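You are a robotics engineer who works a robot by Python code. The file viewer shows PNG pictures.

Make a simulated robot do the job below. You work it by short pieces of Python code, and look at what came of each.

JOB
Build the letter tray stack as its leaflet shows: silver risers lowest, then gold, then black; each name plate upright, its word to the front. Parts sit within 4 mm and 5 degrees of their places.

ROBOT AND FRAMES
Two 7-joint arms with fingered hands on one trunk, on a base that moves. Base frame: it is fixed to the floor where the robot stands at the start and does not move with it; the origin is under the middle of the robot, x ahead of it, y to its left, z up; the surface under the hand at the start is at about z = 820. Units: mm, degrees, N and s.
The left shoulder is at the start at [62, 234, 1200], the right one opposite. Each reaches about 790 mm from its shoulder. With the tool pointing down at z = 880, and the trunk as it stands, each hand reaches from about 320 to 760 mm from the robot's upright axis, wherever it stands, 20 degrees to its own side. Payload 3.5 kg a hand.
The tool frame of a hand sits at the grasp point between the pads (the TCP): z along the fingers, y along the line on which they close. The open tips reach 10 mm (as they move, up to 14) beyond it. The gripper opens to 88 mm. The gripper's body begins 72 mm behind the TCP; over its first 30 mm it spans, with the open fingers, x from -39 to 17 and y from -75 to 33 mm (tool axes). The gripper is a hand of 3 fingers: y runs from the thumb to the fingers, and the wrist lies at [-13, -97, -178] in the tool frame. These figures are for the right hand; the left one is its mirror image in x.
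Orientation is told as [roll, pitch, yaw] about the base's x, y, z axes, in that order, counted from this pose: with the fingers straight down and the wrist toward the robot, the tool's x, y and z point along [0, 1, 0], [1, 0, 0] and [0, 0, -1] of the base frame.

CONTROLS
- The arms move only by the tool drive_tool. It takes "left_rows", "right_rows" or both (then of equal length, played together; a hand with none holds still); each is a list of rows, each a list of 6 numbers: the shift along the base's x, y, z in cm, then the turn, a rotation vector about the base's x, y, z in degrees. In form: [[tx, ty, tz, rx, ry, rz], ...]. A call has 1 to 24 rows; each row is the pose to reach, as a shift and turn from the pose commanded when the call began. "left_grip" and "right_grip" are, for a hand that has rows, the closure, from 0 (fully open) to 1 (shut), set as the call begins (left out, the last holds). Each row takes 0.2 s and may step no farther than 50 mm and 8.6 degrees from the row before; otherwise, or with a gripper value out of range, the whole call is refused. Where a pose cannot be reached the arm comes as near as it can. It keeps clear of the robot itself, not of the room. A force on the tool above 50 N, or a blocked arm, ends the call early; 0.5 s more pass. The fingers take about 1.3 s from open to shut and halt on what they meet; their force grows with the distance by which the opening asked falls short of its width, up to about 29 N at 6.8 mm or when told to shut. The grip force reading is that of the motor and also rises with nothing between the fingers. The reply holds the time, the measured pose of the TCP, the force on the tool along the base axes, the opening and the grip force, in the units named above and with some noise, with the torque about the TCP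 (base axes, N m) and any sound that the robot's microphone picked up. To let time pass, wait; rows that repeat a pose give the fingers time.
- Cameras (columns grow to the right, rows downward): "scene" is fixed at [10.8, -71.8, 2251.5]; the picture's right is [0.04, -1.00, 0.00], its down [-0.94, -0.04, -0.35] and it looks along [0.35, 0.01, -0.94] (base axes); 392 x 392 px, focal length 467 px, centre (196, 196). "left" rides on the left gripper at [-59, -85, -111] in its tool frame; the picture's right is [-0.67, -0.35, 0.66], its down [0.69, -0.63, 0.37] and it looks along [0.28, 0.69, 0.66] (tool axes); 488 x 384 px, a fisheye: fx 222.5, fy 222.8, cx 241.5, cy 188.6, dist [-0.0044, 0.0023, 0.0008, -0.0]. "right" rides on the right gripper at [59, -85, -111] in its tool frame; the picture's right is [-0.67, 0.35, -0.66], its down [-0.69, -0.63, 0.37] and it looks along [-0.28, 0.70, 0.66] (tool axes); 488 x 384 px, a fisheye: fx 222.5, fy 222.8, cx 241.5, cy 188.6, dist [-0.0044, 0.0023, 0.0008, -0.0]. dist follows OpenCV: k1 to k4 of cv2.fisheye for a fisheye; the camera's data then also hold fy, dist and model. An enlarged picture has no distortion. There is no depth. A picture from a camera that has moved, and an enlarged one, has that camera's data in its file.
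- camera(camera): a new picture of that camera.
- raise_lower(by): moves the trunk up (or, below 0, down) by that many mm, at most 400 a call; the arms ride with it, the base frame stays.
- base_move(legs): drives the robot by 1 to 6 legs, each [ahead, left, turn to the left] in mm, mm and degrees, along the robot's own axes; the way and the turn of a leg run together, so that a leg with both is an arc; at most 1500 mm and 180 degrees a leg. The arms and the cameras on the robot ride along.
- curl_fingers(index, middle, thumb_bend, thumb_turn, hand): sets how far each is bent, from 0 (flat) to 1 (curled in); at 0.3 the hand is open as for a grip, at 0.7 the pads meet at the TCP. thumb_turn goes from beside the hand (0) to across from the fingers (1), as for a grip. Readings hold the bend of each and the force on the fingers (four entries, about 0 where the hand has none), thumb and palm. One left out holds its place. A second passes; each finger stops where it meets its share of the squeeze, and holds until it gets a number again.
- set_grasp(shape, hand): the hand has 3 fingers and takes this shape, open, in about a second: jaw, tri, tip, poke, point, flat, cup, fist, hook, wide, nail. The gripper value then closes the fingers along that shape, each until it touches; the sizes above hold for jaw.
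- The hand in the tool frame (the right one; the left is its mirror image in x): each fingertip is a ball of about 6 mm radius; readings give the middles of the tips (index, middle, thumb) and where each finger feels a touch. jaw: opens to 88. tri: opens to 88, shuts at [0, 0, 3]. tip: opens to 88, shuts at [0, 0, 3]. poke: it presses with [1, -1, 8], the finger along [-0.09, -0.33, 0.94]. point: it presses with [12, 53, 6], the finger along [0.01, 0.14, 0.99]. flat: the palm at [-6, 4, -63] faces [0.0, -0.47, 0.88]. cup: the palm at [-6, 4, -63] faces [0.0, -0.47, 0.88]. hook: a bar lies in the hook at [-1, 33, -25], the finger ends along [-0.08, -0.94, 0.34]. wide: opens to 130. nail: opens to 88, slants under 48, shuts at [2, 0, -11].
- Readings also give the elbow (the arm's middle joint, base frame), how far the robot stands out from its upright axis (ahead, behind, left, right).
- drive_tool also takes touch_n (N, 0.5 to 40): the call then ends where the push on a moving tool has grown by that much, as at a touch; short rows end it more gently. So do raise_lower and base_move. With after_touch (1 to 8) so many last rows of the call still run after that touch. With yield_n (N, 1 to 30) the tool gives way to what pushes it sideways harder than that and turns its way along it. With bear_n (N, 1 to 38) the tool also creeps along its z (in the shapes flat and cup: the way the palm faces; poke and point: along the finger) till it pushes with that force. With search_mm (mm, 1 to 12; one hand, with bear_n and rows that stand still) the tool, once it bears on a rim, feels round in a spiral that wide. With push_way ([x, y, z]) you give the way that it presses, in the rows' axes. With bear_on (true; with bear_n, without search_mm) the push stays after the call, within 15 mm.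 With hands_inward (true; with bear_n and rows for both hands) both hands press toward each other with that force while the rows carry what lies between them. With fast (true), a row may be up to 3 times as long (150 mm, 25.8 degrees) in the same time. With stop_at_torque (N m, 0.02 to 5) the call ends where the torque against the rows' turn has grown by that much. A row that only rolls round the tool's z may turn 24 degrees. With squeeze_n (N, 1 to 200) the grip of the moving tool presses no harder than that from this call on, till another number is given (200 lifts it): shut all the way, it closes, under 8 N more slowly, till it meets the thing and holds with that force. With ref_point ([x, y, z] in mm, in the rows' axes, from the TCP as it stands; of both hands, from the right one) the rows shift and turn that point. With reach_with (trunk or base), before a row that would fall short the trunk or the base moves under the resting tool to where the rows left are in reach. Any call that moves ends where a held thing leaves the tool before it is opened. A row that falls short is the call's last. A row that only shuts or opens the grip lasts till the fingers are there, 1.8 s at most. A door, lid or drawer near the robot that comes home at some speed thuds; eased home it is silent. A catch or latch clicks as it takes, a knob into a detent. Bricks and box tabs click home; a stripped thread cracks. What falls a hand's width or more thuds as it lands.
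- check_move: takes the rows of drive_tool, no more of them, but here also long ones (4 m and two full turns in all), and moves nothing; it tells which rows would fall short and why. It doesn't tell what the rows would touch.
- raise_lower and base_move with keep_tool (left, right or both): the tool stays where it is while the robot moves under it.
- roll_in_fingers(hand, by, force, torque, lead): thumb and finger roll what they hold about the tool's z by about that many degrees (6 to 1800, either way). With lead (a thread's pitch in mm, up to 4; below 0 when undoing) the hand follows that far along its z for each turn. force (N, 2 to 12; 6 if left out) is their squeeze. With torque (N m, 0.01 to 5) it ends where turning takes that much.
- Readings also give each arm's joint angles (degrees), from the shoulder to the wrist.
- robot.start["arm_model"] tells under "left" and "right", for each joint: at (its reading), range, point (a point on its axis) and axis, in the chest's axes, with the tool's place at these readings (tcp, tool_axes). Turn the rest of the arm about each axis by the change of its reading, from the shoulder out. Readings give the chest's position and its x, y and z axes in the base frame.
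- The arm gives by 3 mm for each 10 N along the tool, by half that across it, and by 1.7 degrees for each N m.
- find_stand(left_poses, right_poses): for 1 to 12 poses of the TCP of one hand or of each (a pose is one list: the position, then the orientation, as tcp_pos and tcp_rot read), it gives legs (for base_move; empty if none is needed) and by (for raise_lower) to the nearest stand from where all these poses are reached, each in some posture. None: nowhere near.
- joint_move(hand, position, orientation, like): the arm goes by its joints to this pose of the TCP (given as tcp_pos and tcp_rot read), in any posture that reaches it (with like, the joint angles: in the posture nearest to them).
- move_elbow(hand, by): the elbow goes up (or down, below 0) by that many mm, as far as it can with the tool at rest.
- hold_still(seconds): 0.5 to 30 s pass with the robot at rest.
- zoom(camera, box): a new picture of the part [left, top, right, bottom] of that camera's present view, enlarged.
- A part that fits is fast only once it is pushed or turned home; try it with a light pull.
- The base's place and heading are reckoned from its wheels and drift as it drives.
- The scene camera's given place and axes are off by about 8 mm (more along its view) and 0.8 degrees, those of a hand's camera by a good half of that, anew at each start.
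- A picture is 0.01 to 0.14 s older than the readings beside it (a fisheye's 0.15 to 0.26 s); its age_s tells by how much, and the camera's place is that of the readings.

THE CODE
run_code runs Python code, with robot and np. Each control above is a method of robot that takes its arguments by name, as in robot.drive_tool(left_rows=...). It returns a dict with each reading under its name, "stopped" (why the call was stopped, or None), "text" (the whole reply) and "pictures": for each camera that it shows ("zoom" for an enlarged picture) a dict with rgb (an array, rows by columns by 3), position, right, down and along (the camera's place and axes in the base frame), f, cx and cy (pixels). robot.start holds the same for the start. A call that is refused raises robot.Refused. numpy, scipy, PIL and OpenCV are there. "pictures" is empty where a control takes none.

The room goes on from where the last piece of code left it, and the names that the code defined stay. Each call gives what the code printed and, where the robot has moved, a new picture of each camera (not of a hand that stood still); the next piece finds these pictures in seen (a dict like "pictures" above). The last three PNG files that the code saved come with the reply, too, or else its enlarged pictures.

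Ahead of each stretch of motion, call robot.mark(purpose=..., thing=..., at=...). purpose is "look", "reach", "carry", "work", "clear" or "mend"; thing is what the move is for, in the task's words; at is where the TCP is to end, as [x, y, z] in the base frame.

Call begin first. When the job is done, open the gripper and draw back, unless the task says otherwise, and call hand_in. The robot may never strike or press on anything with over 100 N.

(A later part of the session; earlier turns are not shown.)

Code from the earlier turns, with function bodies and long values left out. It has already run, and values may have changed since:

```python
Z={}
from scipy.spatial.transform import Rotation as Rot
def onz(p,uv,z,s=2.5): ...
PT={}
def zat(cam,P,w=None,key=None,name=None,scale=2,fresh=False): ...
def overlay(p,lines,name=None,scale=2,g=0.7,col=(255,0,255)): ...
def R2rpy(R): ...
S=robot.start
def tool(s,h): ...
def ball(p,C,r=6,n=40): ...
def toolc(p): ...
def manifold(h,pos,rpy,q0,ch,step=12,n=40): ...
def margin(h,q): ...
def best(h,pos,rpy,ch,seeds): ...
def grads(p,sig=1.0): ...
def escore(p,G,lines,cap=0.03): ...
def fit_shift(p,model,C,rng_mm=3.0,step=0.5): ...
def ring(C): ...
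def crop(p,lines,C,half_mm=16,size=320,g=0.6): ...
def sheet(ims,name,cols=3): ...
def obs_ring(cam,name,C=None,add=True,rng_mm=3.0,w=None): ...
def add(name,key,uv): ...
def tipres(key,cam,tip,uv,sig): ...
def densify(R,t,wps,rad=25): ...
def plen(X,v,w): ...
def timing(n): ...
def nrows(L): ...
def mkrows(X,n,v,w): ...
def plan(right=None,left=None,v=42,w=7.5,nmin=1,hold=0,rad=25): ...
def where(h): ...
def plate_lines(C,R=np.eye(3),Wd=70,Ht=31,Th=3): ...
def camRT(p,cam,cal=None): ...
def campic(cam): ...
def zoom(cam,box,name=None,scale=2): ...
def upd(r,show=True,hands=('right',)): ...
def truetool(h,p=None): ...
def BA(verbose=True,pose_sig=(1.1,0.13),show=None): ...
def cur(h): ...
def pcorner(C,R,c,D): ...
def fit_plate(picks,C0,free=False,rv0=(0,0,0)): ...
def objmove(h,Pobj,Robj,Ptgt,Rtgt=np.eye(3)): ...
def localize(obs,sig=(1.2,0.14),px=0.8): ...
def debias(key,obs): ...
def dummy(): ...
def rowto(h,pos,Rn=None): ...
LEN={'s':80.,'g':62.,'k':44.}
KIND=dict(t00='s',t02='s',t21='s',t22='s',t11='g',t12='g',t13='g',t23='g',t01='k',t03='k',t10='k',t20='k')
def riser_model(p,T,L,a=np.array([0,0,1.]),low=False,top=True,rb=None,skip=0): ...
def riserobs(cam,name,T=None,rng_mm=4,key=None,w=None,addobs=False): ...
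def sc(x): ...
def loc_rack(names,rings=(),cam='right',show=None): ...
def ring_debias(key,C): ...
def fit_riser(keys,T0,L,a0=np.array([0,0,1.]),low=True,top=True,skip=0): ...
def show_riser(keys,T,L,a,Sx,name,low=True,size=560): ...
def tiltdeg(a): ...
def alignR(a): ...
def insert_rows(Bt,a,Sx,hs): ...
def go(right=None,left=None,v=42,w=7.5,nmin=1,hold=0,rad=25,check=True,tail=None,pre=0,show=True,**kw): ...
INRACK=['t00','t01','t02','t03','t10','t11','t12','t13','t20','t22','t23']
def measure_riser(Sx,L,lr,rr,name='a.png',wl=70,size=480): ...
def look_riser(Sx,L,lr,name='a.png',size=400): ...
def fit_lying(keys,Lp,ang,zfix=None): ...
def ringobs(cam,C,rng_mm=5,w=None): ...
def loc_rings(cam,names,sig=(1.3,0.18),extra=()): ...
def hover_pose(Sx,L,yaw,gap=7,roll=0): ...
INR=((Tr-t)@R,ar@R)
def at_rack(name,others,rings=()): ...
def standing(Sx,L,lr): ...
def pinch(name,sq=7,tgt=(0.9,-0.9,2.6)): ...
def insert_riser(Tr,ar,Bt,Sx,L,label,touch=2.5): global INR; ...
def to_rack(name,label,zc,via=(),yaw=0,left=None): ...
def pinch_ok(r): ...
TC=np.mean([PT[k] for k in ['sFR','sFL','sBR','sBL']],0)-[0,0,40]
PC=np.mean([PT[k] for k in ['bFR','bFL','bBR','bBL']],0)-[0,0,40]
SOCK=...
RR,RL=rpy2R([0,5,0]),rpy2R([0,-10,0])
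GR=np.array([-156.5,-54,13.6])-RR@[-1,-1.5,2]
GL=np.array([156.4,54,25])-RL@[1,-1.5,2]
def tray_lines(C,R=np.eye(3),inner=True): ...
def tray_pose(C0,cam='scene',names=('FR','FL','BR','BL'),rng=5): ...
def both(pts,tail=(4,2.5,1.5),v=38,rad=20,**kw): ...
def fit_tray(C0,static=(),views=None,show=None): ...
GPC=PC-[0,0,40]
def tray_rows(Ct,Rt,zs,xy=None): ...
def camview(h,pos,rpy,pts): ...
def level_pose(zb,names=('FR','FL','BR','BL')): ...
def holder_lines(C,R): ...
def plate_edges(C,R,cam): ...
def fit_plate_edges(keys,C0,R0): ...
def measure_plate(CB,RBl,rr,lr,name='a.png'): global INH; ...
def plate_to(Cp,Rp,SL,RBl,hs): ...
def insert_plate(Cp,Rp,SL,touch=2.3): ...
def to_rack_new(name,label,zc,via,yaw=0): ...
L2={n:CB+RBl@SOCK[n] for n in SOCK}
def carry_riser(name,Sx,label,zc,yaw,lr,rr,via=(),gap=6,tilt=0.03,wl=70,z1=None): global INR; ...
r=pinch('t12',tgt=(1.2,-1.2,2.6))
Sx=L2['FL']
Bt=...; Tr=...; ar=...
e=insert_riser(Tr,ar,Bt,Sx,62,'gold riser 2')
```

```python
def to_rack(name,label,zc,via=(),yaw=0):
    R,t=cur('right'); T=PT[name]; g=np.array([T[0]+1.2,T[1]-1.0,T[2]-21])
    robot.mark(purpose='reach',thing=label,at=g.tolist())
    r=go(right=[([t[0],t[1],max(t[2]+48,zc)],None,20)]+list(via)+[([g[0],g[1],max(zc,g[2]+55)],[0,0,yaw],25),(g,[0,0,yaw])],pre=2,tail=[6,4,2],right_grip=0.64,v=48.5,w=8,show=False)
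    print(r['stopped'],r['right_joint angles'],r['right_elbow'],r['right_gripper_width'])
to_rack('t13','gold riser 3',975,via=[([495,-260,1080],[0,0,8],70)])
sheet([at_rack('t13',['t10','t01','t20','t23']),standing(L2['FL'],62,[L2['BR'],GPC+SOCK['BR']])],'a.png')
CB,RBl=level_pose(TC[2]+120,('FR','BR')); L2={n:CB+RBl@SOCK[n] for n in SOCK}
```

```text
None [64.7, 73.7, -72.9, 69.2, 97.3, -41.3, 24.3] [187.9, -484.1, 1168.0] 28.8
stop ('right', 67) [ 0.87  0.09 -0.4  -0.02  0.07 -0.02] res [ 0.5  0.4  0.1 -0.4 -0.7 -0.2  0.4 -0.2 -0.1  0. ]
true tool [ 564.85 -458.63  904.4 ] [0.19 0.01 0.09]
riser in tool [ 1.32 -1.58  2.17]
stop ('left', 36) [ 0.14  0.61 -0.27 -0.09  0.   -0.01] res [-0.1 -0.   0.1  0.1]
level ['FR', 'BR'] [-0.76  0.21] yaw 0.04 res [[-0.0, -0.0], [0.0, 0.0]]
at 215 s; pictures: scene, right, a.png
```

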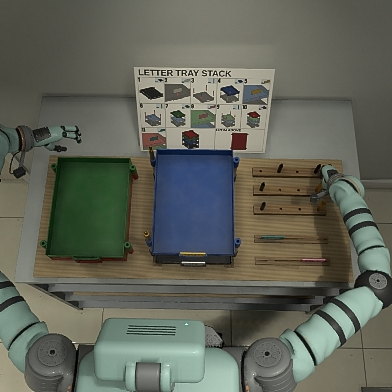

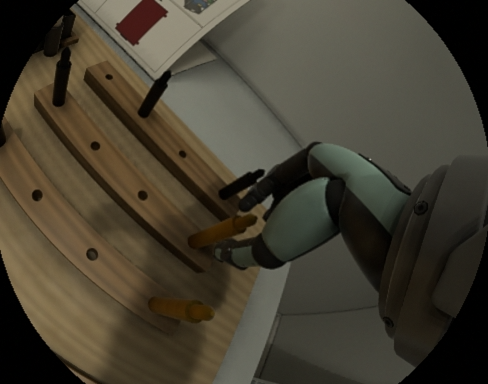

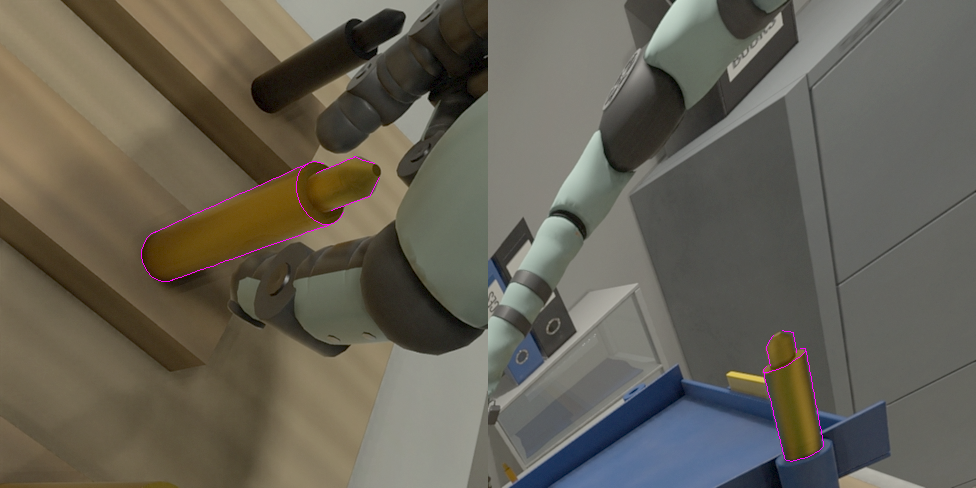

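```python
r=pinch('t13',tgt=(1.0,-1.2,2.6)); pinch_ok(r)
Sx=L2['BR']; Tr,ar,Bt=carry_riser('t13',Sx,'gold riser 3',1090,25,[L2['BR'],GPC+SOCK['BR']],[Sx],z1=1010,via=[([590,-290,1092],[0,0,15],60)],wl=56)
```

```text
pinch shift [-0.38  0.32 -0.57] ff [6.2, 0.1, 0.1, 0.1, 6.3, 0.0] tips [[1.0, 10.5, 2.8], [-7.1, -3.1, -47.6], [0.1, -9.8, 2.8]] touch [[2.1, 7.0, 3.2], None, [1.1, -6.7, 3.2]] F [-0.1, 0.2, -1.2] w 7.6
None ff [6.0, 0.0, 0.0, 0.1, 6.0, 0.0] [[1.0, 10.5, 2.8], [-7.1, -3.1, -47.6], [1.1, -10.0, 3.2]] [[1.1, 6.9, 2.9], None, [2.6, -5.5, 3.6]] [89.1, 57.3, -70.2, 77.1, 102.4, -65.5, 34.8] [269.9, -396.8, 1226.4]
  rejected left  8.5 5.4
stop ('left', 37) [-0.01  0.84 -0.18 -0.1   0.01  0.05] res [-0.   0.1]
stop ('right', 69) [ 0.24 -0.65  0.24  0.05  0.02  0.01] res [ 0. -0.]
debias [-0.04 -0.01] [-0.03 -0.08]
   27.68 [1.   3.46 7.21] [-0.19  1.15]
   27.68 [1.01 3.44 7.2 ] [-0.19  1.15]
   27.68 [0.99 3.44 7.2 ] [-0.19  1.15]
tool [ 603.23 -184.86 1067.9 ] [ 0.19 -1.68 24.96] tilt [-0.19  1.15] tip-socket [1.   3.46 7.21] in tool [  3.53   1.87 -22.72] [1.31 1.99]
at 221 s; pictures: scene, right, a.png
```

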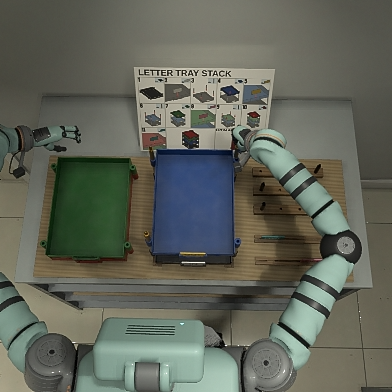

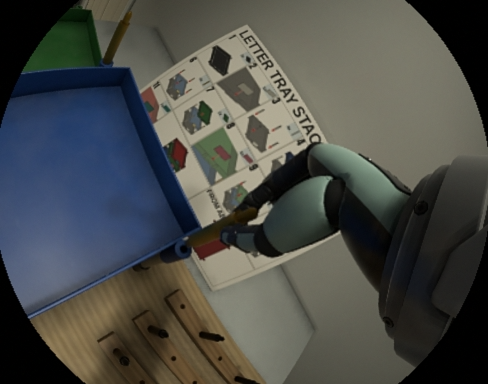

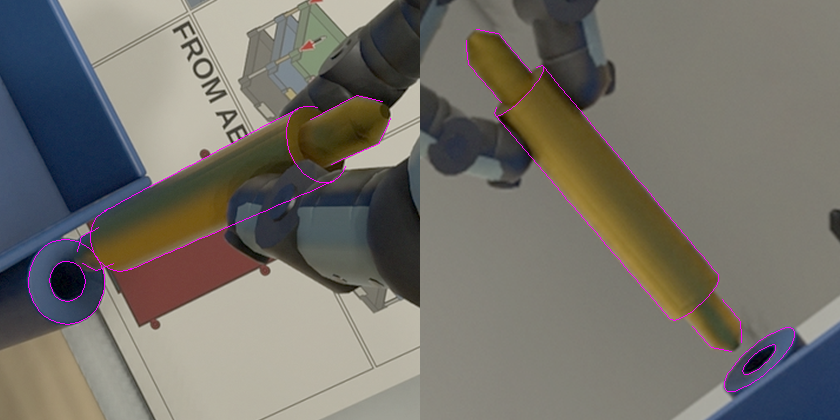

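```python
e=insert_riser(Tr,ar,Bt,Sx,62,'gold riser 3'); print(e)
look_riser(Sx,62,[GPC+SOCK['BR']])
```

```text
stopped in row 11 (right hand): the force on the tool changed by as much as was asked; the commanded pose now lies on the row's line, as far along as the tool got 
 tcp [600.6, -190.8, 1045.3] [ 601.22 -190.64 1044.46] [ 0.17 -1.67 24.92] home z 1044.7 F [0.9, -0.4, -0.1] [[1.0, 10.5, 2.8], [-7.1, -3.1, -47.6], [1.1, -10.0, 3.2]] [6.7, 0.1, 0.0, 0.0, 6.4, 0.0]
0.18067797987464473
stop ('left', 37) [ 0.09  0.97 -0.25 -0.12  0.02  0.05] res [0.  0.1]
at 223 s; pictures: scene, right, a.png
```

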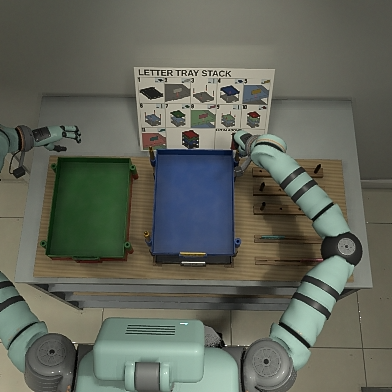

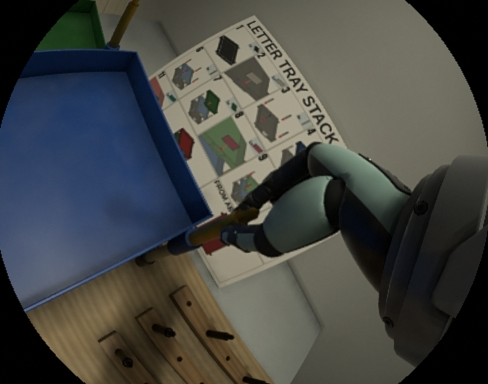

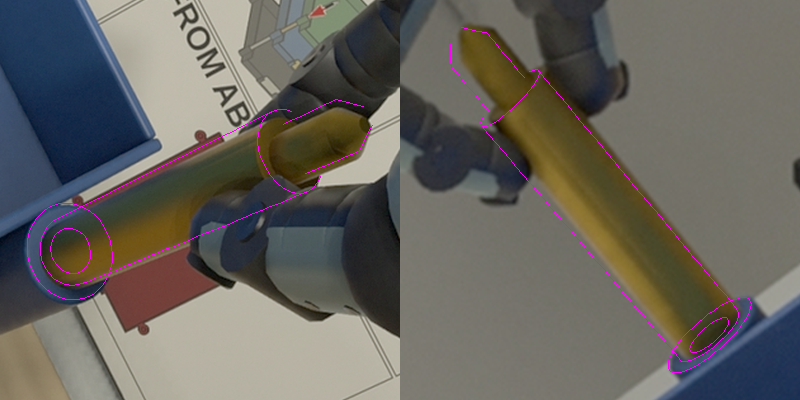

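```python
to_rack('t23','gold riser 4',975,via=[([565,-290,1088],[0,0,12],50)])
sheet([at_rack('t23',['t10','t01','t20']),standing(L2['BR'],62,[GPC+SOCK['BR']])],'a.png')
o=ringobs('scene',L2['FR'],w=30); print(onz(Z[o[0]],o[2],L2['FR'][2],1)-L2['FR'])
```

```text
None [59.4, 85.5, -73.6, 88.4, 85.9, -36.9, 37.7] [137.4, -514.7, 1195.2] 30.6
stop ('right', 71) [-0.16  0.   -1.57  0.07 -0.09  0.03] res [ 0.1  0.3  0.6  0.1 -0.5 -0.3  0.  -0.2]
true tool [ 499.35 -457.49  904.89] [ 0.01 -0.04  0.02]
riser in tool [ 0.38 -1.22  2.64]
stop ('left', 38) [-0.15  0.49 -0.03 -0.06 -0.02  0.03] res [-0.  0.]
[-0.09 -0.04  0.  ]
at 228 s; pictures: scene, right, a.png
```

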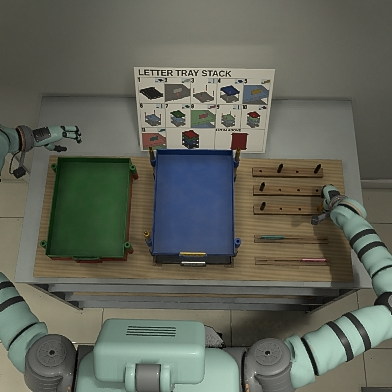

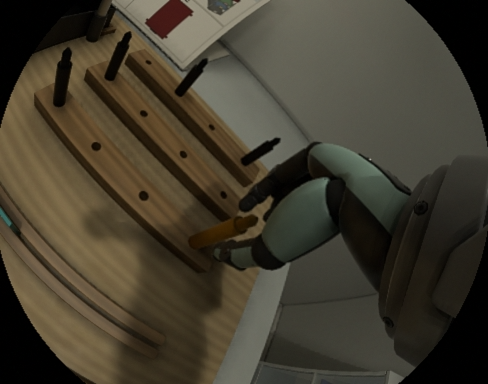

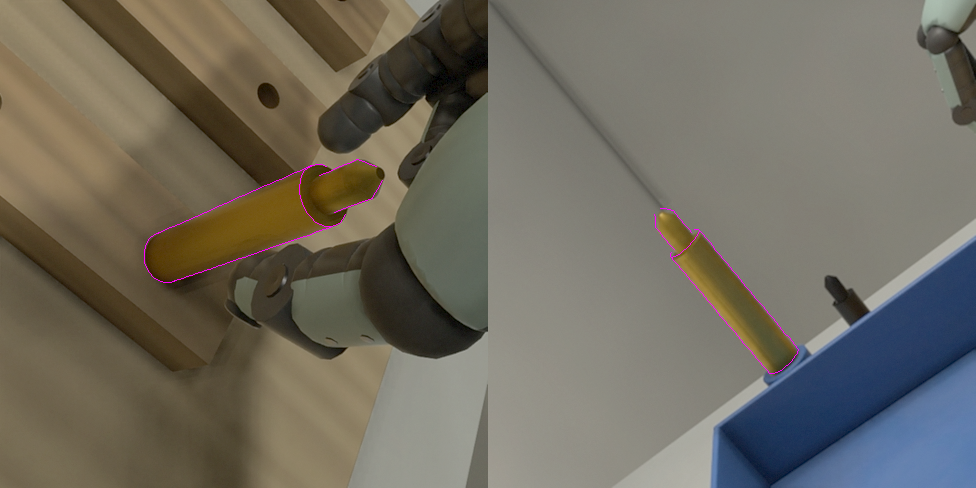

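```python
r=pinch('t23',tgt=(0.7,-1.2,2.6)); pinch_ok(r)
Sx=L2['FR']; Tr,ar,Bt=carry_riser('t23',Sx,'gold riser 4',1090,32,[L2['FR'],GPC+SOCK['BR'],GPC+SOCK['FR']],[Sx],z1=1010,via=[([410,-290,1092],[0,0,22],60)],wl=50)
```

```text
pinch shift [-0.02 -0.32 -1.04] ff [7.5, 0.1, 0.0, 0.0, 7.2, 0.0] tips [[1.3, 9.6, 3.5], [-8.1, -2.9, -45.2], [-1.1, -12.3, 2.4]] touch [[0.1, 6.1, 4.3], None, [0.4, -7.1, 3.3]] F [0.4, -0.9, 0.0] w 6.6
None ff [7.5, 0.0, 0.0, 0.1, 7.5, 0.0] [[1.4, 7.6, 4.6], [-7.0, -1.8, -48.5], [0.1, -11.4, 3.5]] [[0.2, 5.6, 3.7], None, [-0.3, -8.1, 2.8]] [80.3, 90.1, -63.1, 139.6, 93.9, -65.3, 63.4] [140.0, -505.4, 1260.7]
  rejected left  8.4 6.3
  out of view left 
stop ('left', 39) [ 0.52  0.6  -0.4  -0.08  0.08  0.02] res [0.1 0.1]
stop ('right', 73) [ 0.88 -1.    0.49  0.07  0.07  0.  ] res [ 0. -0.]
debias [-0.12  0.02] [ 0.87 -1.56]
   25.42 [-1.46  0.34  6.82] [1.07 0.74]
   25.41 [-1.45  0.34  6.82] [1.06 0.76]
   25.41 [-1.41  0.35  6.81] [1.04 0.74]
tool [ 353.68 -185.36 1067.31] [-0.01 -1.68 32.06] tilt [1.07 0.74] tip-socket [-1.46  0.34  6.82] in tool [  0.64  -0.   -22.99] [0.05 2.98]
at 233 s; pictures: scene, right, a.png
```

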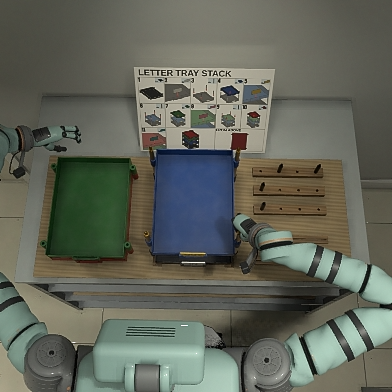

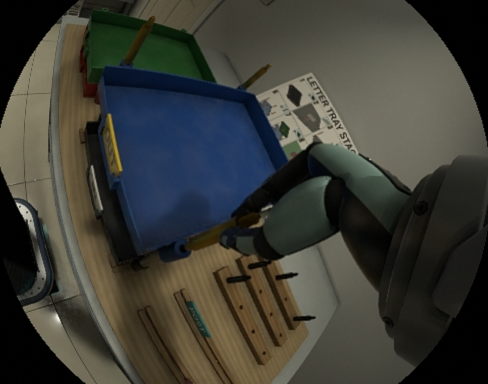

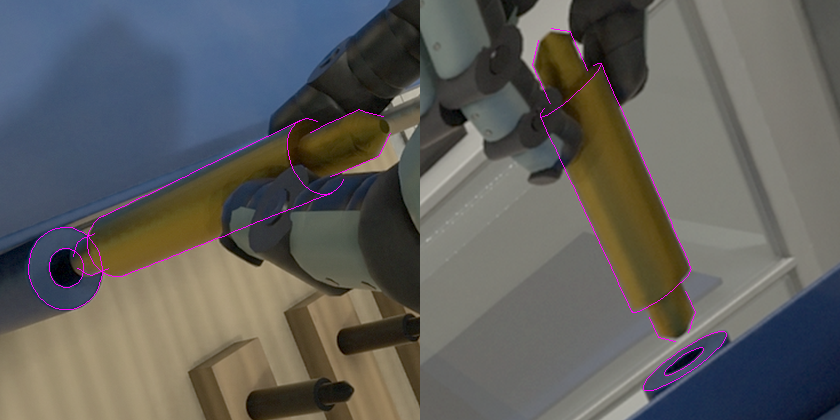

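```python
e=insert_riser(Tr,ar,Bt,Sx,62,'gold riser 4'); print(e)
look_riser(Sx,62,[GPC+SOCK['BR']])
def pile_pose(zb):
    C0=np.array([PC[0],PC[1],zb]); ob=[(n,ringobs('scene',C0+SOCK[n],w=30)) for n in SOCK]; ob=[(n,o) for n,o in ob if o]
    A=np.array([SOCK[n][:2] for n,o in ob]); B=np.array([onz(Z[o[0]],o[2],zb+40,1)[:2] for n,o in ob])
    a=A-A.mean(0); b=B-B.mean(0); th=np.arctan2(np.sum(a[:,0]*b[:,1]-a[:,1]*b[:,0]),np.sum(a*b)); R=Rot.from_rotvec([0,0,th]).as_matrix()
    c=B.mean(0)-R[:2,:2]@A.mean(0); print('pile',[n for n,o in ob],c-PC[:2],'yaw',round(np.degrees(th),2)); return np.array([c[0],c[1],zb])
GPC=pile_pose(PC[2]-40)
```

```text
stopped in row 10 (right hand): the force on the tool changed by as much as was asked; the commanded pose now lies on the row's line, as far along as the tool got 
 tcp [353.0, -187.2, 1045.7] [ 352.97 -187.07 1044.75] [-0.14 -1.59 31.92] home z 1044.5 F [-0.3, 0.1, 0.9] [[1.4, 7.6, 4.6], [-7.0, -1.8, -48.5], [0.1, -11.4, 3.5]] [7.8, 0.1, 0.0, 0.0, 7.8, 0.1]
0.7299201757286937
stop ('left', 40) [ 0.64  0.74 -0.49 -0.1   0.1   0.03] res [0.1 0.1]
pile ['FR', 'FL', 'BR', 'BL'] [ 0.02 -0.05] yaw -0.05
at 236 s; pictures: scene, right, a.png
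```

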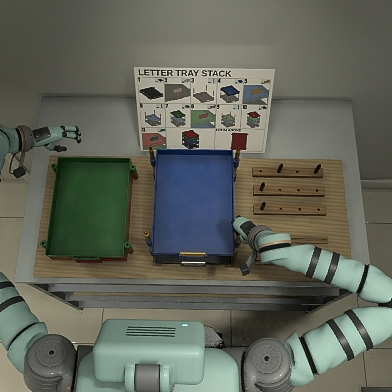

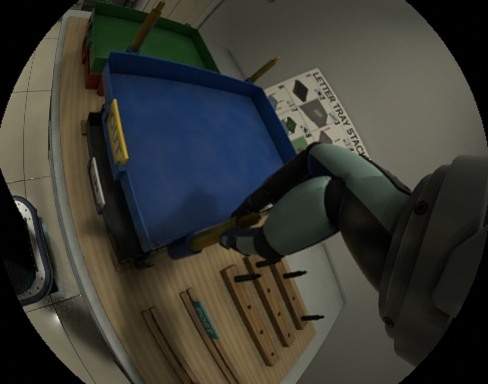

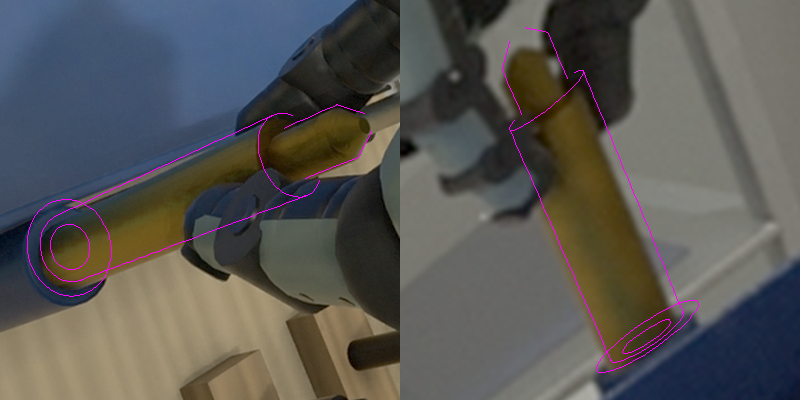

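```python
def to_pile(C,label,zc,mid_x=345):
    R,t=cur('right')
    robot.mark(purpose='reach',thing=label,at=(C+GR).tolist())
    r=go(right=[([t[0]+2,t[1],zc],None,22),([mid_x,60,zc+4],[0,5,10],60),([C[0]+GR[0],C[1]+GR[1]-5,zc-15],RR,40),(C+GR+[0,0,42],RR)],left=[(C+GL+[-15,0,120],[0,-12,-15],40),(C+GL+[0,0,42],RL)],pre=2,tail=[5,2],right_grip=0.62,left_grip=0.6,v=46)
    r=upd(robot.set_grasp(shape='jaw',hand='right'),False)
def check_hands(C,rr=('FL','BL','BR','FR'),w=150):
    loc_rings('left',[C+SOCK[n] for n in ('BL','BR')]); loc_rings('right',[C+SOCK[n] for n in rr])
    ims=[]
    for h,G in (('right',GR),('left',GL)):
        R,t=cur(h); tips=np.array(S[h+'_fingertips'])@R.T+t; print(h,t,R2rpy(R),'off',t-C-G,'tips',np.round(tips-C,1).tolist()); q=zat(h,C+G,w=w,key='t'+h); ims.append(overlay(q,tray_lines(C),None,1.1,0.6))
    sheet(ims,'a.png')
to_pile(GPC,'green tray',1108)
check_hands(GPC)
```

```text
t 241.3 stopped: None
  right [330.0, 204.2, 926.9] [-0.3, 5.0, -0.1] F [0.0, -0.4, -0.4] T [0.02, -0.01, -0.02] w 33.5 g 0.2 
     q [108.1, -4.5, -92.4, 79.3, 95.3, -94.1, 140.2] elb [275.8, -78.9, 1215.5] ff [0.0, 0.0, 0.0, 0.0, 0.0, 0.0] tips [[0.2, 22.3, 2.5], [-6.7, -3.6, -40.0], [-0.7, -22.8, 3.2]]
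  left [641.2, 311.4, 941.0] [-0.1, -10.1, -0.4] F [-0.2, 0.0, -0.5] T [0.0, 0.01, 0.02] w 35.5 g 0.0 
     q [67.8, 57.2, -63.0, 71.6, 66.4, -49.8, 54.6] elb [248.0, 428.6, 1138.5] ff [0.0, 0.0, 0.1, 0.0, 0.0, 0.0] tips [[-4.5, 22.5, 4.4], [9.0, 24.4, 2.8], [0.2, -23.9, 2.2]]
    left joints allow a turn about the tool's z of [60.0, -80.0]
    right joints allow a turn about the tool's z of [0.0, -140.0]
stop ('left', 41) [ 0.62  0.28 -2.24 -0.07  0.06 -0.12] res [ 0.   0.1 -0.  -0.2]
  rejected right  2.2 1.4
stop ('right', 76) [ 0.5   0.22 -0.36  0.08  0.11  0.05] res [-0.1  0.1  0.2 -0.  -0.  -0.1]
right [330.28 203.98 926.23] [-0.33  4.96 -0.08] off [ 1.83  0.04 41.  ] tips [[-104.5, -47.4, 50.5], [-108.5, -62.1, 50.4], [-202.2, -53.2, 59.7]]
left [639.86 310.02 941.14] [ -0.21 -10.06  -0.23] off [-0.95  0.08 44.14] tips [[179.5, 48.5, 71.0], [181.1, 62.0, 72.8], [133.4, 53.4, 65.0]]
at 242 s; pictures: scene, right, left, a.png
```

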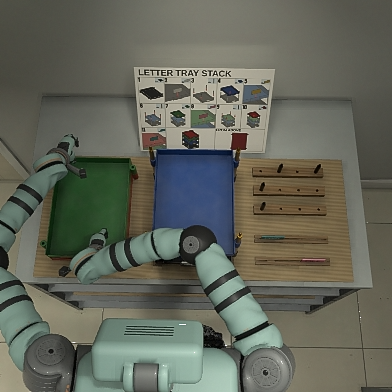

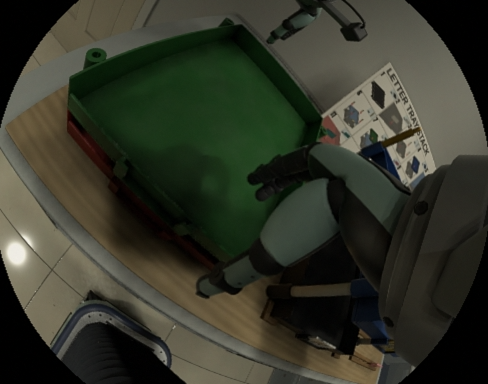

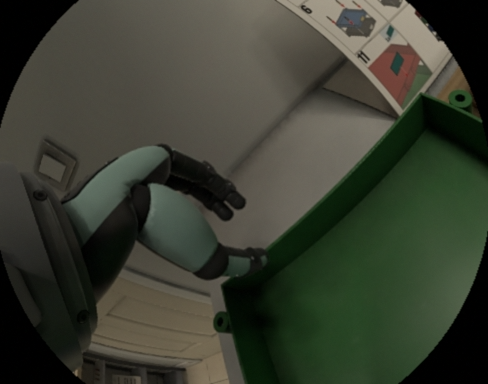

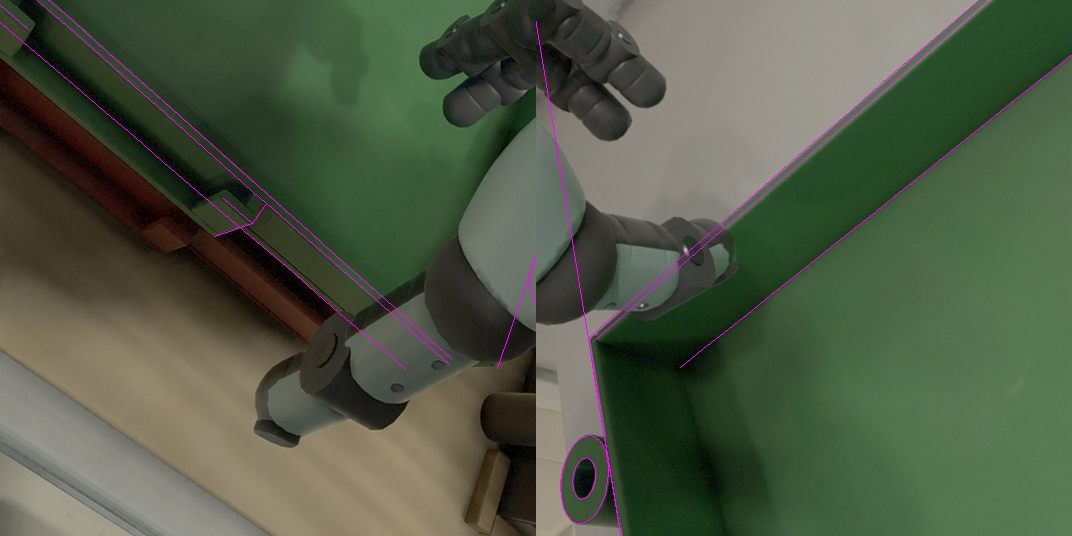

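```python
import inspect
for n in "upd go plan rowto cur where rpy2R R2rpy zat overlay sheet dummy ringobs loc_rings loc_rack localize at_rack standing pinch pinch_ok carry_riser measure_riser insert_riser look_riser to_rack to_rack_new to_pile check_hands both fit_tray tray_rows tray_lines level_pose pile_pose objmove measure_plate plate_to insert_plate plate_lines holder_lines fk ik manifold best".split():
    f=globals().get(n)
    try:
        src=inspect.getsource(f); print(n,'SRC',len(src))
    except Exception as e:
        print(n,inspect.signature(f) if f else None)
print(GPC,GR,GL,TC,PC)
print(S.keys())
print(cur('right'),cur('left'))
```

```text
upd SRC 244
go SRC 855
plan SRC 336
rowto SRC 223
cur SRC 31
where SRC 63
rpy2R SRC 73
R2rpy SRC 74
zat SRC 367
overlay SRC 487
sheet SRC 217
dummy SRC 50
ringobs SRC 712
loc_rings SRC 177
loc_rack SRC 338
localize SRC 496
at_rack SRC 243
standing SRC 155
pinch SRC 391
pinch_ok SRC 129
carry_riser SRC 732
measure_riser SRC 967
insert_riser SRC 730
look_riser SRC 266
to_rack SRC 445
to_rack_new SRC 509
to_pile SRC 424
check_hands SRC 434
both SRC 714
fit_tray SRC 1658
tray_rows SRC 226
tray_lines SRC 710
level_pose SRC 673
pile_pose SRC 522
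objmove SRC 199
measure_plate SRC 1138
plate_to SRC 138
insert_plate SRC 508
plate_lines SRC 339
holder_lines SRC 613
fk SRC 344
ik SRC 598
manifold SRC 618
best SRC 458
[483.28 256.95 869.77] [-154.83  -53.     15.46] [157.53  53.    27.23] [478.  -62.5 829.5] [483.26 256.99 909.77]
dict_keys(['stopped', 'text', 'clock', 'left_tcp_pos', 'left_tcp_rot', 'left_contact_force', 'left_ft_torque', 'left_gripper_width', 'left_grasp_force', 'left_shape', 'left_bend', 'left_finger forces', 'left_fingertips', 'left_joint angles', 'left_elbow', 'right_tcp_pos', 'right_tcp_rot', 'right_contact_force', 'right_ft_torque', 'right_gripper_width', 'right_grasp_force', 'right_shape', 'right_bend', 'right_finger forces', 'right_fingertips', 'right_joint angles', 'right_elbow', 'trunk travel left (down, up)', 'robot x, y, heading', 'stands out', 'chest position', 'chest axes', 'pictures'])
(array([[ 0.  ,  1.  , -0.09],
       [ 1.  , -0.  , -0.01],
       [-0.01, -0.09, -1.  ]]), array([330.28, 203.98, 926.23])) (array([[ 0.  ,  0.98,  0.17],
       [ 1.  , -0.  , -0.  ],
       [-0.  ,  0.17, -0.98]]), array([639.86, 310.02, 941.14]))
at 242 s; pictures: none, as the robot has not moved
```

```python
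robot.mark(purpose='reach',thing='green tray',at=(GPC+GR).tolist())
r=go(right=[(GPC+GR+[0,0,-0.7],RR)],left=[(GPC+GL,RL)],v=7,right_grip=0.77,left_grip=0.75,touch_n=3)
print(r['stopped'])
check_hands(GPC,w=100)
```

```text
t 244.7 stopped: None
  right [325.6, 201.8, 885.4] [0.1, 5.2, 0.1] F [0.1, 0.7, 0.4] T [0.01, 0.03, 0.01] w 19.8 g 0.0 
     q [100.1, -6.6, -93.4, 77.5, 88.1, -94.6, 141.0] elb [277.0, -79.5, 1173.7] ff [0.0, 0.0, 0.1, 0.1, 0.1, 0.1] tips [[5.0, 15.8, 4.1], [-8.7, 16.2, 4.7], [-0.3, -15.6, 1.9]]
  left [642.1, 313.1, 896.9] [0.3, -10.0, 0.0] F [-1.6, 0.1, 0.6] T [0.01, -0.04, 0.0] w 21.0 g 0.0 
     q [64.5, 53.4, -63.6, 67.2, 61.0, -45.3, 54.8] elb [249.3, 418.1, 1122.8] ff [0.1, 0.0, 0.0, 0.1, 0.0, 0.0] tips [[-5.3, 17.5, 3.1], [9.7, 17.6, 3.8], [-0.6, -17.7, 2.5]]
    left joints allow a turn about the tool's z of [10.0, -80.0]
    right joints allow a turn about the tool's z of [10.0, -140.0]
None
  out of view left 
stop ('left', 42) [-0.9  -0.19 -0.17  0.   -0.04  0.03] res [-0. -0.]
  out of view right 
stop ('right', 77) [-0.25  0.85 -1.32  0.1   0.04  0.03] res [ 0.1 -0.   0.  -0.3 -0.1  0.2]
right [326.22 202.35 885.83] [0.13 5.15 0.02] off [-2.23 -1.6   0.6 ] tips [[-141.7, -49.6, 10.6], [-141.3, -63.3, 9.9], [-172.8, -54.9, 15.6]]
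left [640.5  311.15 897.77] [ 0.36 -9.91  0.24] off [-0.31  1.2   0.78] tips [[175.0, 49.0, 27.9], [175.2, 64.0, 27.4], [140.2, 53.5, 22.5]]
at 245 s; pictures: scene, right, left, a.png
```

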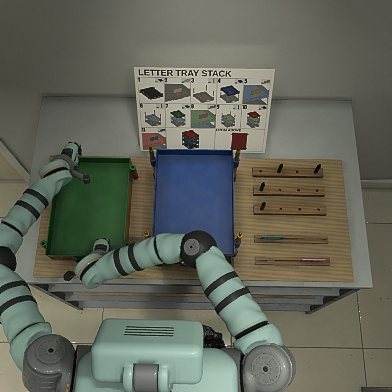

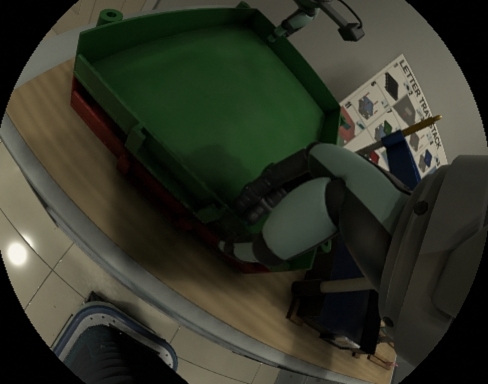

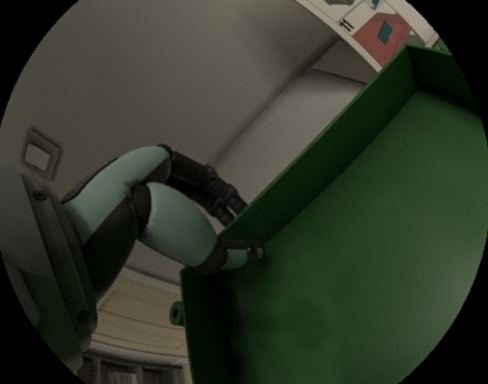

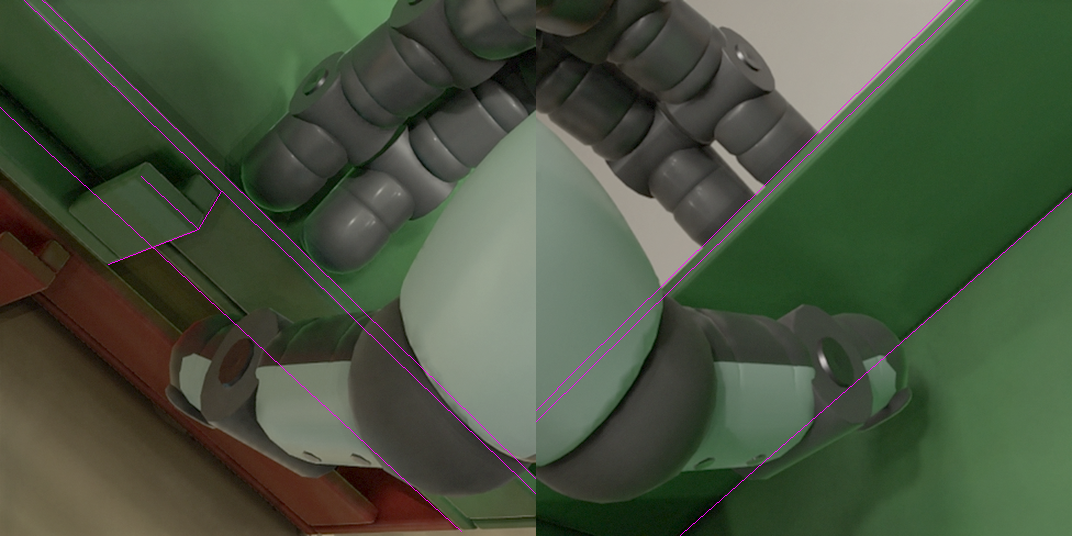

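```python
robot.mark(purpose='reach',thing='green tray',at=(GPC+GR).tolist())
r=upd(robot.drive_tool(right_rows=[[0.05,0,0,0,0,0]]*6,left_rows=[[-0.05,0,0,0,0,0]]*6,right_grip=1.0,left_grip=1.0,squeeze_n=200),hands=('right','left'))
print(r.get('right_touch'),r.get('left_touch'))
check_hands(GPC,w=100)
```

```text
t 247.1 stopped: None
  right [328.6, 202.9, 884.4] [0.1, 5.0, 0.0] F [2.2, 0.8, 0.0] T [0.0, -0.06, 0.02] w 0.0 g 29.2 
     q [100.0, -6.6, -93.5, 77.3, 87.8, -94.5, 140.9] elb [275.7, -79.5, 1174.6] ff [18.6, 9.8, 0.1, 0.0, 26.6, 0.0] tips [[5.6, 3.3, 2.8], [-10.4, 4.7, 4.0], [-0.5, -4.5, 1.9]]
  left [640.6, 311.5, 895.9] [0.3, -10.0, 0.0] F [-1.7, -0.5, -0.2] T [0.03, -0.01, 0.01] w 0.0 g 29.4 
     q [64.4, 53.6, -63.6, 67.5, 60.7, -45.4, 55.2] elb [248.4, 415.6, 1121.3] ff [17.3, 8.4, 0.1, 0.0, 27.7, 0.1] tips [[-4.7, 3.6, 3.5], [8.5, 3.8, 3.4], [-1.1, -4.6, 2.1]]
    left_mean force [-2.0, -0.61, 0.38]
    left_touch [[-5.6, 0.7, 2.3], [8.0, 1.1, 1.6], [-0.5, -1.6, 1.7]]
    right_mean force [1.89, 0.83, -0.28]
    right_touch [[5.2, 1.8, 3.6], [-10.3, 1.8, 2.4], [0.3, -1.1, 1.3]]
    left joints allow a turn about the tool's z of [10.0, -80.0]
    right joints allow a turn about the tool's z of [10.0, -140.0]
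[[5.2, 1.8, 3.6], [-10.3, 1.8, 2.4], [0.3, -1.1, 1.3]] [[-5.6, 0.7, 2.3], [8.0, 1.1, 1.6], [-0.5, -1.6, 1.7]]
  out of view left 
stop ('left', 43) [-0.67  1.36 -1.06 -0.08 -0.05 -0.  ] res [-0.   0.1]
  out of view right 
stop ('right', 78) [-0.53  1.41 -2.49  0.25 -0.05 -0.09] res [ 0.2 -0.1 -0.2 -0.7 -0.   0.4]
right [326.42 202.18 884.31] [0.14 4.99 0.23] off [-2.03 -1.76 -0.92] tips [[-153.8, -49.1, 11.5], [-152.5, -65.1, 10.1], [-161.5, -55.3, 13.0]]
left [639.09 313.01 895.44] [ 0.31 -9.93  0.36] off [-1.72  3.06 -1.55] tips [[160.0, 51.4, 22.8], [160.1, 64.6, 23.0], [151.6, 54.9, 22.8]]
at 247 s; pictures: scene, right, left, a.png
```

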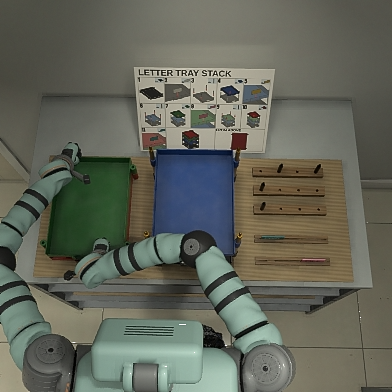

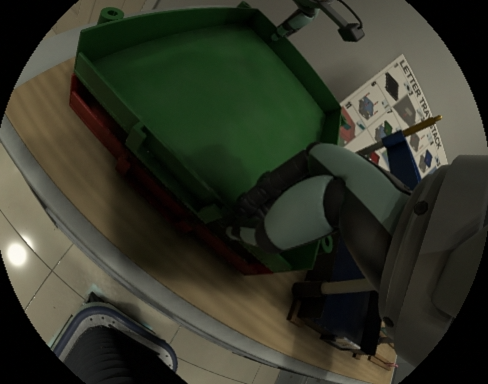

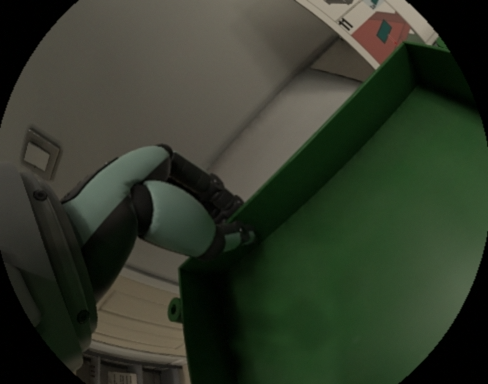

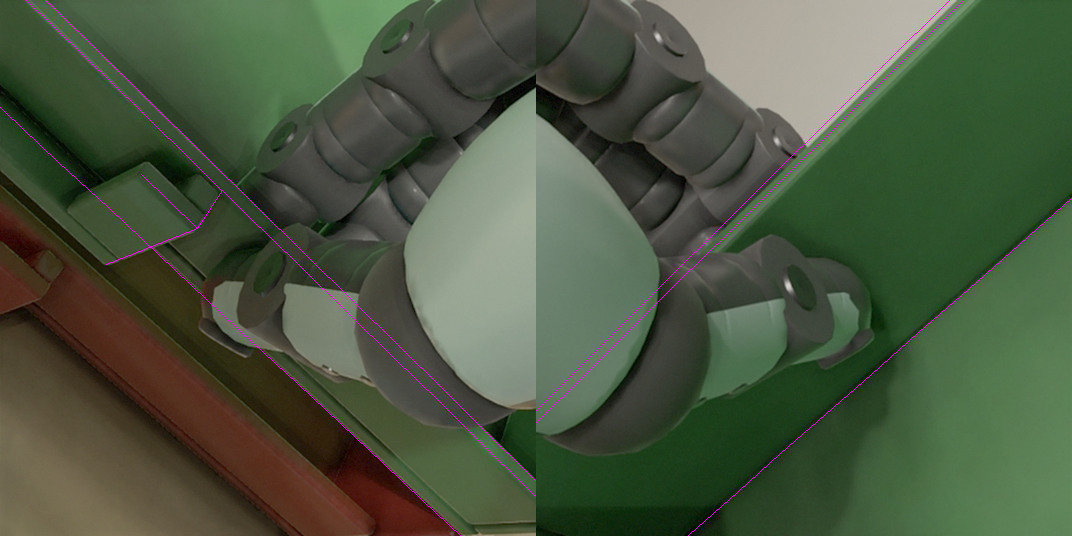

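```python
robot.mark(purpose='carry',thing='green tray',at=(np.array([TC[0],TC[1],TC[2]+222])+GR).tolist())
r=both([[0,-3,224]],tail=(),v=36)
C1=GPC+[0,-3,224]
Ct,Rt=fit_tray(C1,static=[('right',GPC-[0,0,40]+SOCK['FL']),('right',GPC-[0,0,40]+SOCK['FR'])])
dummy()
```

```text
t 249.7 stopped: None
  right [328.3, 201.1, 1108.4] [0.2, 5.0, 0.0] F [-1.4, -1.1, -1.9] T [0.05, -0.07, -0.02] w 0.0 g 28.7 
     q [123.1, 5.9, -76.3, 81.5, 116.5, -109.5, 137.3] elb [271.4, -98.5, 1316.1] ff [17.9, 8.5, 0.0, 0.0, 27.5, 0.0] tips [[5.6, 3.3, 2.8], [-9.3, 3.2, 3.2], [-0.5, -4.5, 1.9]]
  left [642.2, 307.2, 1119.4] [0.3, -10.0, 0.0] F [1.7, 0.6, -2.6] T [0.04, -0.01, 0.02] w 0.0 g 28.7 
     q [84.4, 62.5, -59.0, 72.7, 86.2, -71.3, 52.5] elb [252.7, 426.5, 1224.9] ff [17.7, 10.1, 0.0, 0.1, 26.6, 0.0] tips [[-4.7, 3.6, 3.5], [9.6, 3.8, 3.1], [-0.1, -5.0, 1.5]]
    left_touch [[-4.6, 1.3, 2.8], [9.7, 1.3, 2.3], [0.5, -1.8, 1.8]]
    right_touch [[4.8, 0.7, 2.4], [-10.0, 0.5, 2.3], [-0.4, -1.8, 2.5]]
    left joints allow a turn about the tool's z of [60.0, -60.0]
    right joints allow a turn about the tool's z of [0.0, -150.0]
  rejected scene  5.2 4.2
  out of view right 
  out of view left 
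tray [   7.01  316.61 1093.35] rot [ 0.37  0.25 -0.71] sd [0.22 0.18 0.44 0.09 0.15 0.07]
  res [('sFR', 0.1), ('sFL', 0.1), ('sBR', 0.1), ('rFL', 0.0), ('rFR', 0.1), ('lBL', 0.1), ('rst', 0.1), ('rst', 0.1)]
   FR hole - riser xy [  5.48 318.1 ] z 1093.1
   FL hole - riser xy [  8.43 318.03] z 1094.7
   BR hole - riser xy [  5.43 315.13] z 1092.0
   BL hole - riser xy [  8.69 315.2 ] z 1093.6
at 250 s; pictures: scene, right, left, _.png
```

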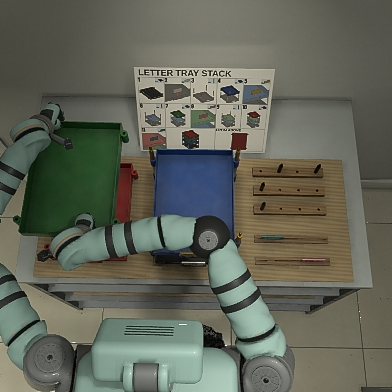

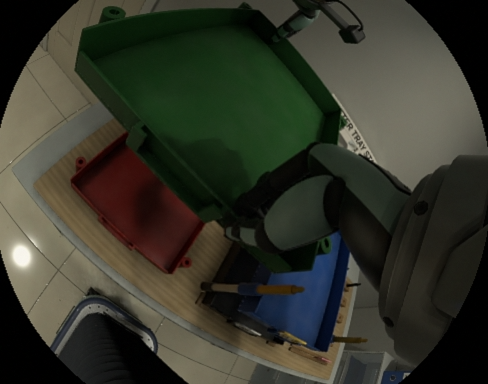

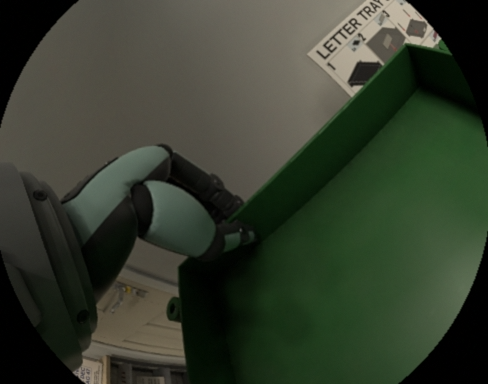

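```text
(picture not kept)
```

```python
XY=TC[:2]+[-0.8,0.25]
D=XY-Ct[:2]; dz=1076.0-Ct[2]
r=both([[D[0],D[1],0],[D[0],D[1],dz]],rad=12)
C1=np.array([XY[0],XY[1],1076.0])
CB2=np.array([XY[0],XY[1],949.4])
RED=np.array([PC[0],PC[1],PC[2]-80])
Ct,Rt=fit_tray(C1,static=[('right',RED+SOCK['FL']),('right',RED+SOCK['FR']),('right',RED+SOCK['BL']),('left',RED+SOCK['BL']),('left',RED+SOCK['FL'])],show='a.png')
```

```text
t 253.8 stopped: None
  right [319.9, -116.1, 1092.7] [0.2, 5.0, 0.0] F [-1.0, -0.1, -3.2] T [0.05, -0.1, -0.05] w 0.0 g 28.8 
     q [102.7, 65.8, -71.6, 140.7, 111.9, -107.0, 133.0] elb [238.2, -415.6, 1298.4] ff [17.7, 8.4, 0.0, 0.1, 27.1, 0.0] tips [[5.1, 2.8, 2.4], [-7.9, 4.2, 2.9], [-0.5, -4.5, 1.9]]
  left [632.9, -8.6, 1104.8] [0.4, -9.9, 0.0] F [0.7, 0.8, -2.8] T [0.03, 0.07, -0.02] w 0.0 g 28.6 
     q [98.8, 23.2, -67.7, 58.5, 75.4, -84.5, 84.4] elb [317.1, 219.5, 1231.1] ff [17.2, 11.2, 0.1, 0.0, 27.4, 0.0] tips [[-5.2, 3.4, 3.3], [10.1, 3.5, 1.5], [-0.1, -5.1, 2.9]]
    left_touch [[-5.4, 1.2, 1.6], [10.2, 0.8, 0.1], [-0.3, -2.2, 1.6]]
    right_touch [[4.9, 1.4, 2.8], [-8.0, 0.6, 2.9], [-0.3, -1.9, 2.7]]
    left joints allow a turn about the tool's z of [70.0, -40.0]
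    right joints allow a turn about the tool's z of [80.0, -130.0]
  rejected right  4.6 3.2
  out of view right 
  out of view left 
  out of view right 
  rejected right  7.1 6.5
  rejected left  2.2 1.8
  out of view left 
tray [  -2.05    1.86 1077.17] rot [ 2.97  0.74 -0.41] sd [0.37 0.16 0.75 0.18 0.15 0.06]
  res [('sFR', 0.0), ('sFL', 0.1), ('sBR', 0.2), ('sBL', 0.3), ('rFR', 0.0), ('lBL', 0.1), ('rst', 0.0)]
   FR hole - riser xy [-2.96  2.81] z 1072.4
   FL hole - riser xy [-1.24  2.43] z 1085.2
   BR hole - riser xy [-3.02  1.23] z 1069.1
   BL hole - riser xy [-0.99  0.99] z 1082.0
at 254 s; pictures: scene, right, left, a.png
```

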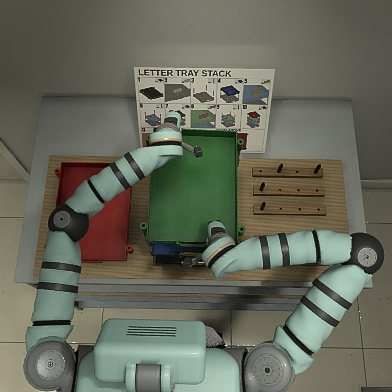

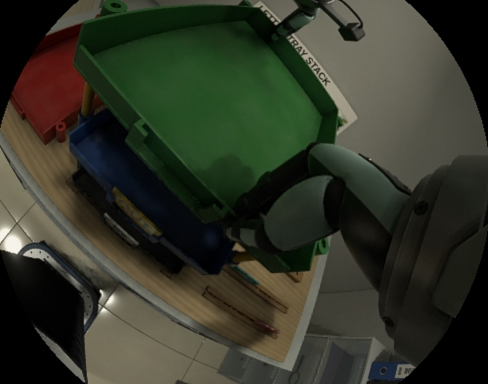

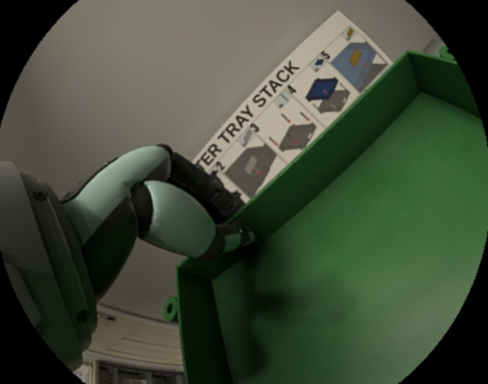

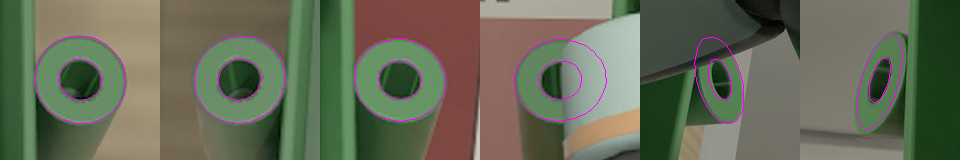

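```python
src=inspect.getsource(fit_tray)
src=src.replace("def fit_tray(C0,static=(),views=None,show=None):","def fit_tray2(C0,R0,static=(),views=None,show=None):").replace("o=ringobs(cam,C0+SOCK[n],rng_mm=5","o=ringobs(cam,C0+R0@SOCK[n],rng_mm=4").replace("onz(Z[o[0]],o[2],C0[2]+40,1)","onz(Z[o[0]],o[2],(C0+R0@SOCK[n])[2],1)").replace("x[3:5]/2]","x[3:5]/5]")
exec(src)
Ct,Rt=fit_tray2(Ct,Rt,static=[('right',RED+SOCK['FL']),('right',RED+SOCK['FR']),('right',RED+SOCK['BR']),('right',CB2+SOCK['FL']),('right',CB2+SOCK['FR'])],show='b.png')
ims=[]
for n in ('FL','FR'):
    Sx=CB2+SOCK[n]
    q=zat('right',Sx+[0,0,60],w=70,key='g4'); ims.append(overlay(q,riser_model(q,Sx+[0,0,78],62)+tray_lines(Ct,Rt),None,1.1,g=0.5))
sheet(ims,'a.png')
```

```text
out of view right 
  out of view right 
  out of view left 
  out of view right 
  rejected right  1.4 1.1
  rejected right  5.6 5.3
  rejected right  5.6 5.3
tray [  -2.09    1.88 1077.27] rot [ 3.01  0.76 -0.4 ] sd [0.37 0.16 0.75 0.18 0.15 0.06]
  res [('sFR', 0.0), ('sFL', 0.1), ('sBR', 0.2), ('sBL', 0.3), ('rFR', 0.0), ('lBL', 0.0), ('rst', 0.0)]
   FR hole - riser xy [-2.98  2.81] z 1072.4
   FL hole - riser xy [-1.3   2.42] z 1085.5
   BR hole - riser xy [-3.04  1.27] z 1069.1
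   BL hole - riser xy [-1.05  1.02] z 1082.1
at 254 s; pictures: b.png, a.png
```

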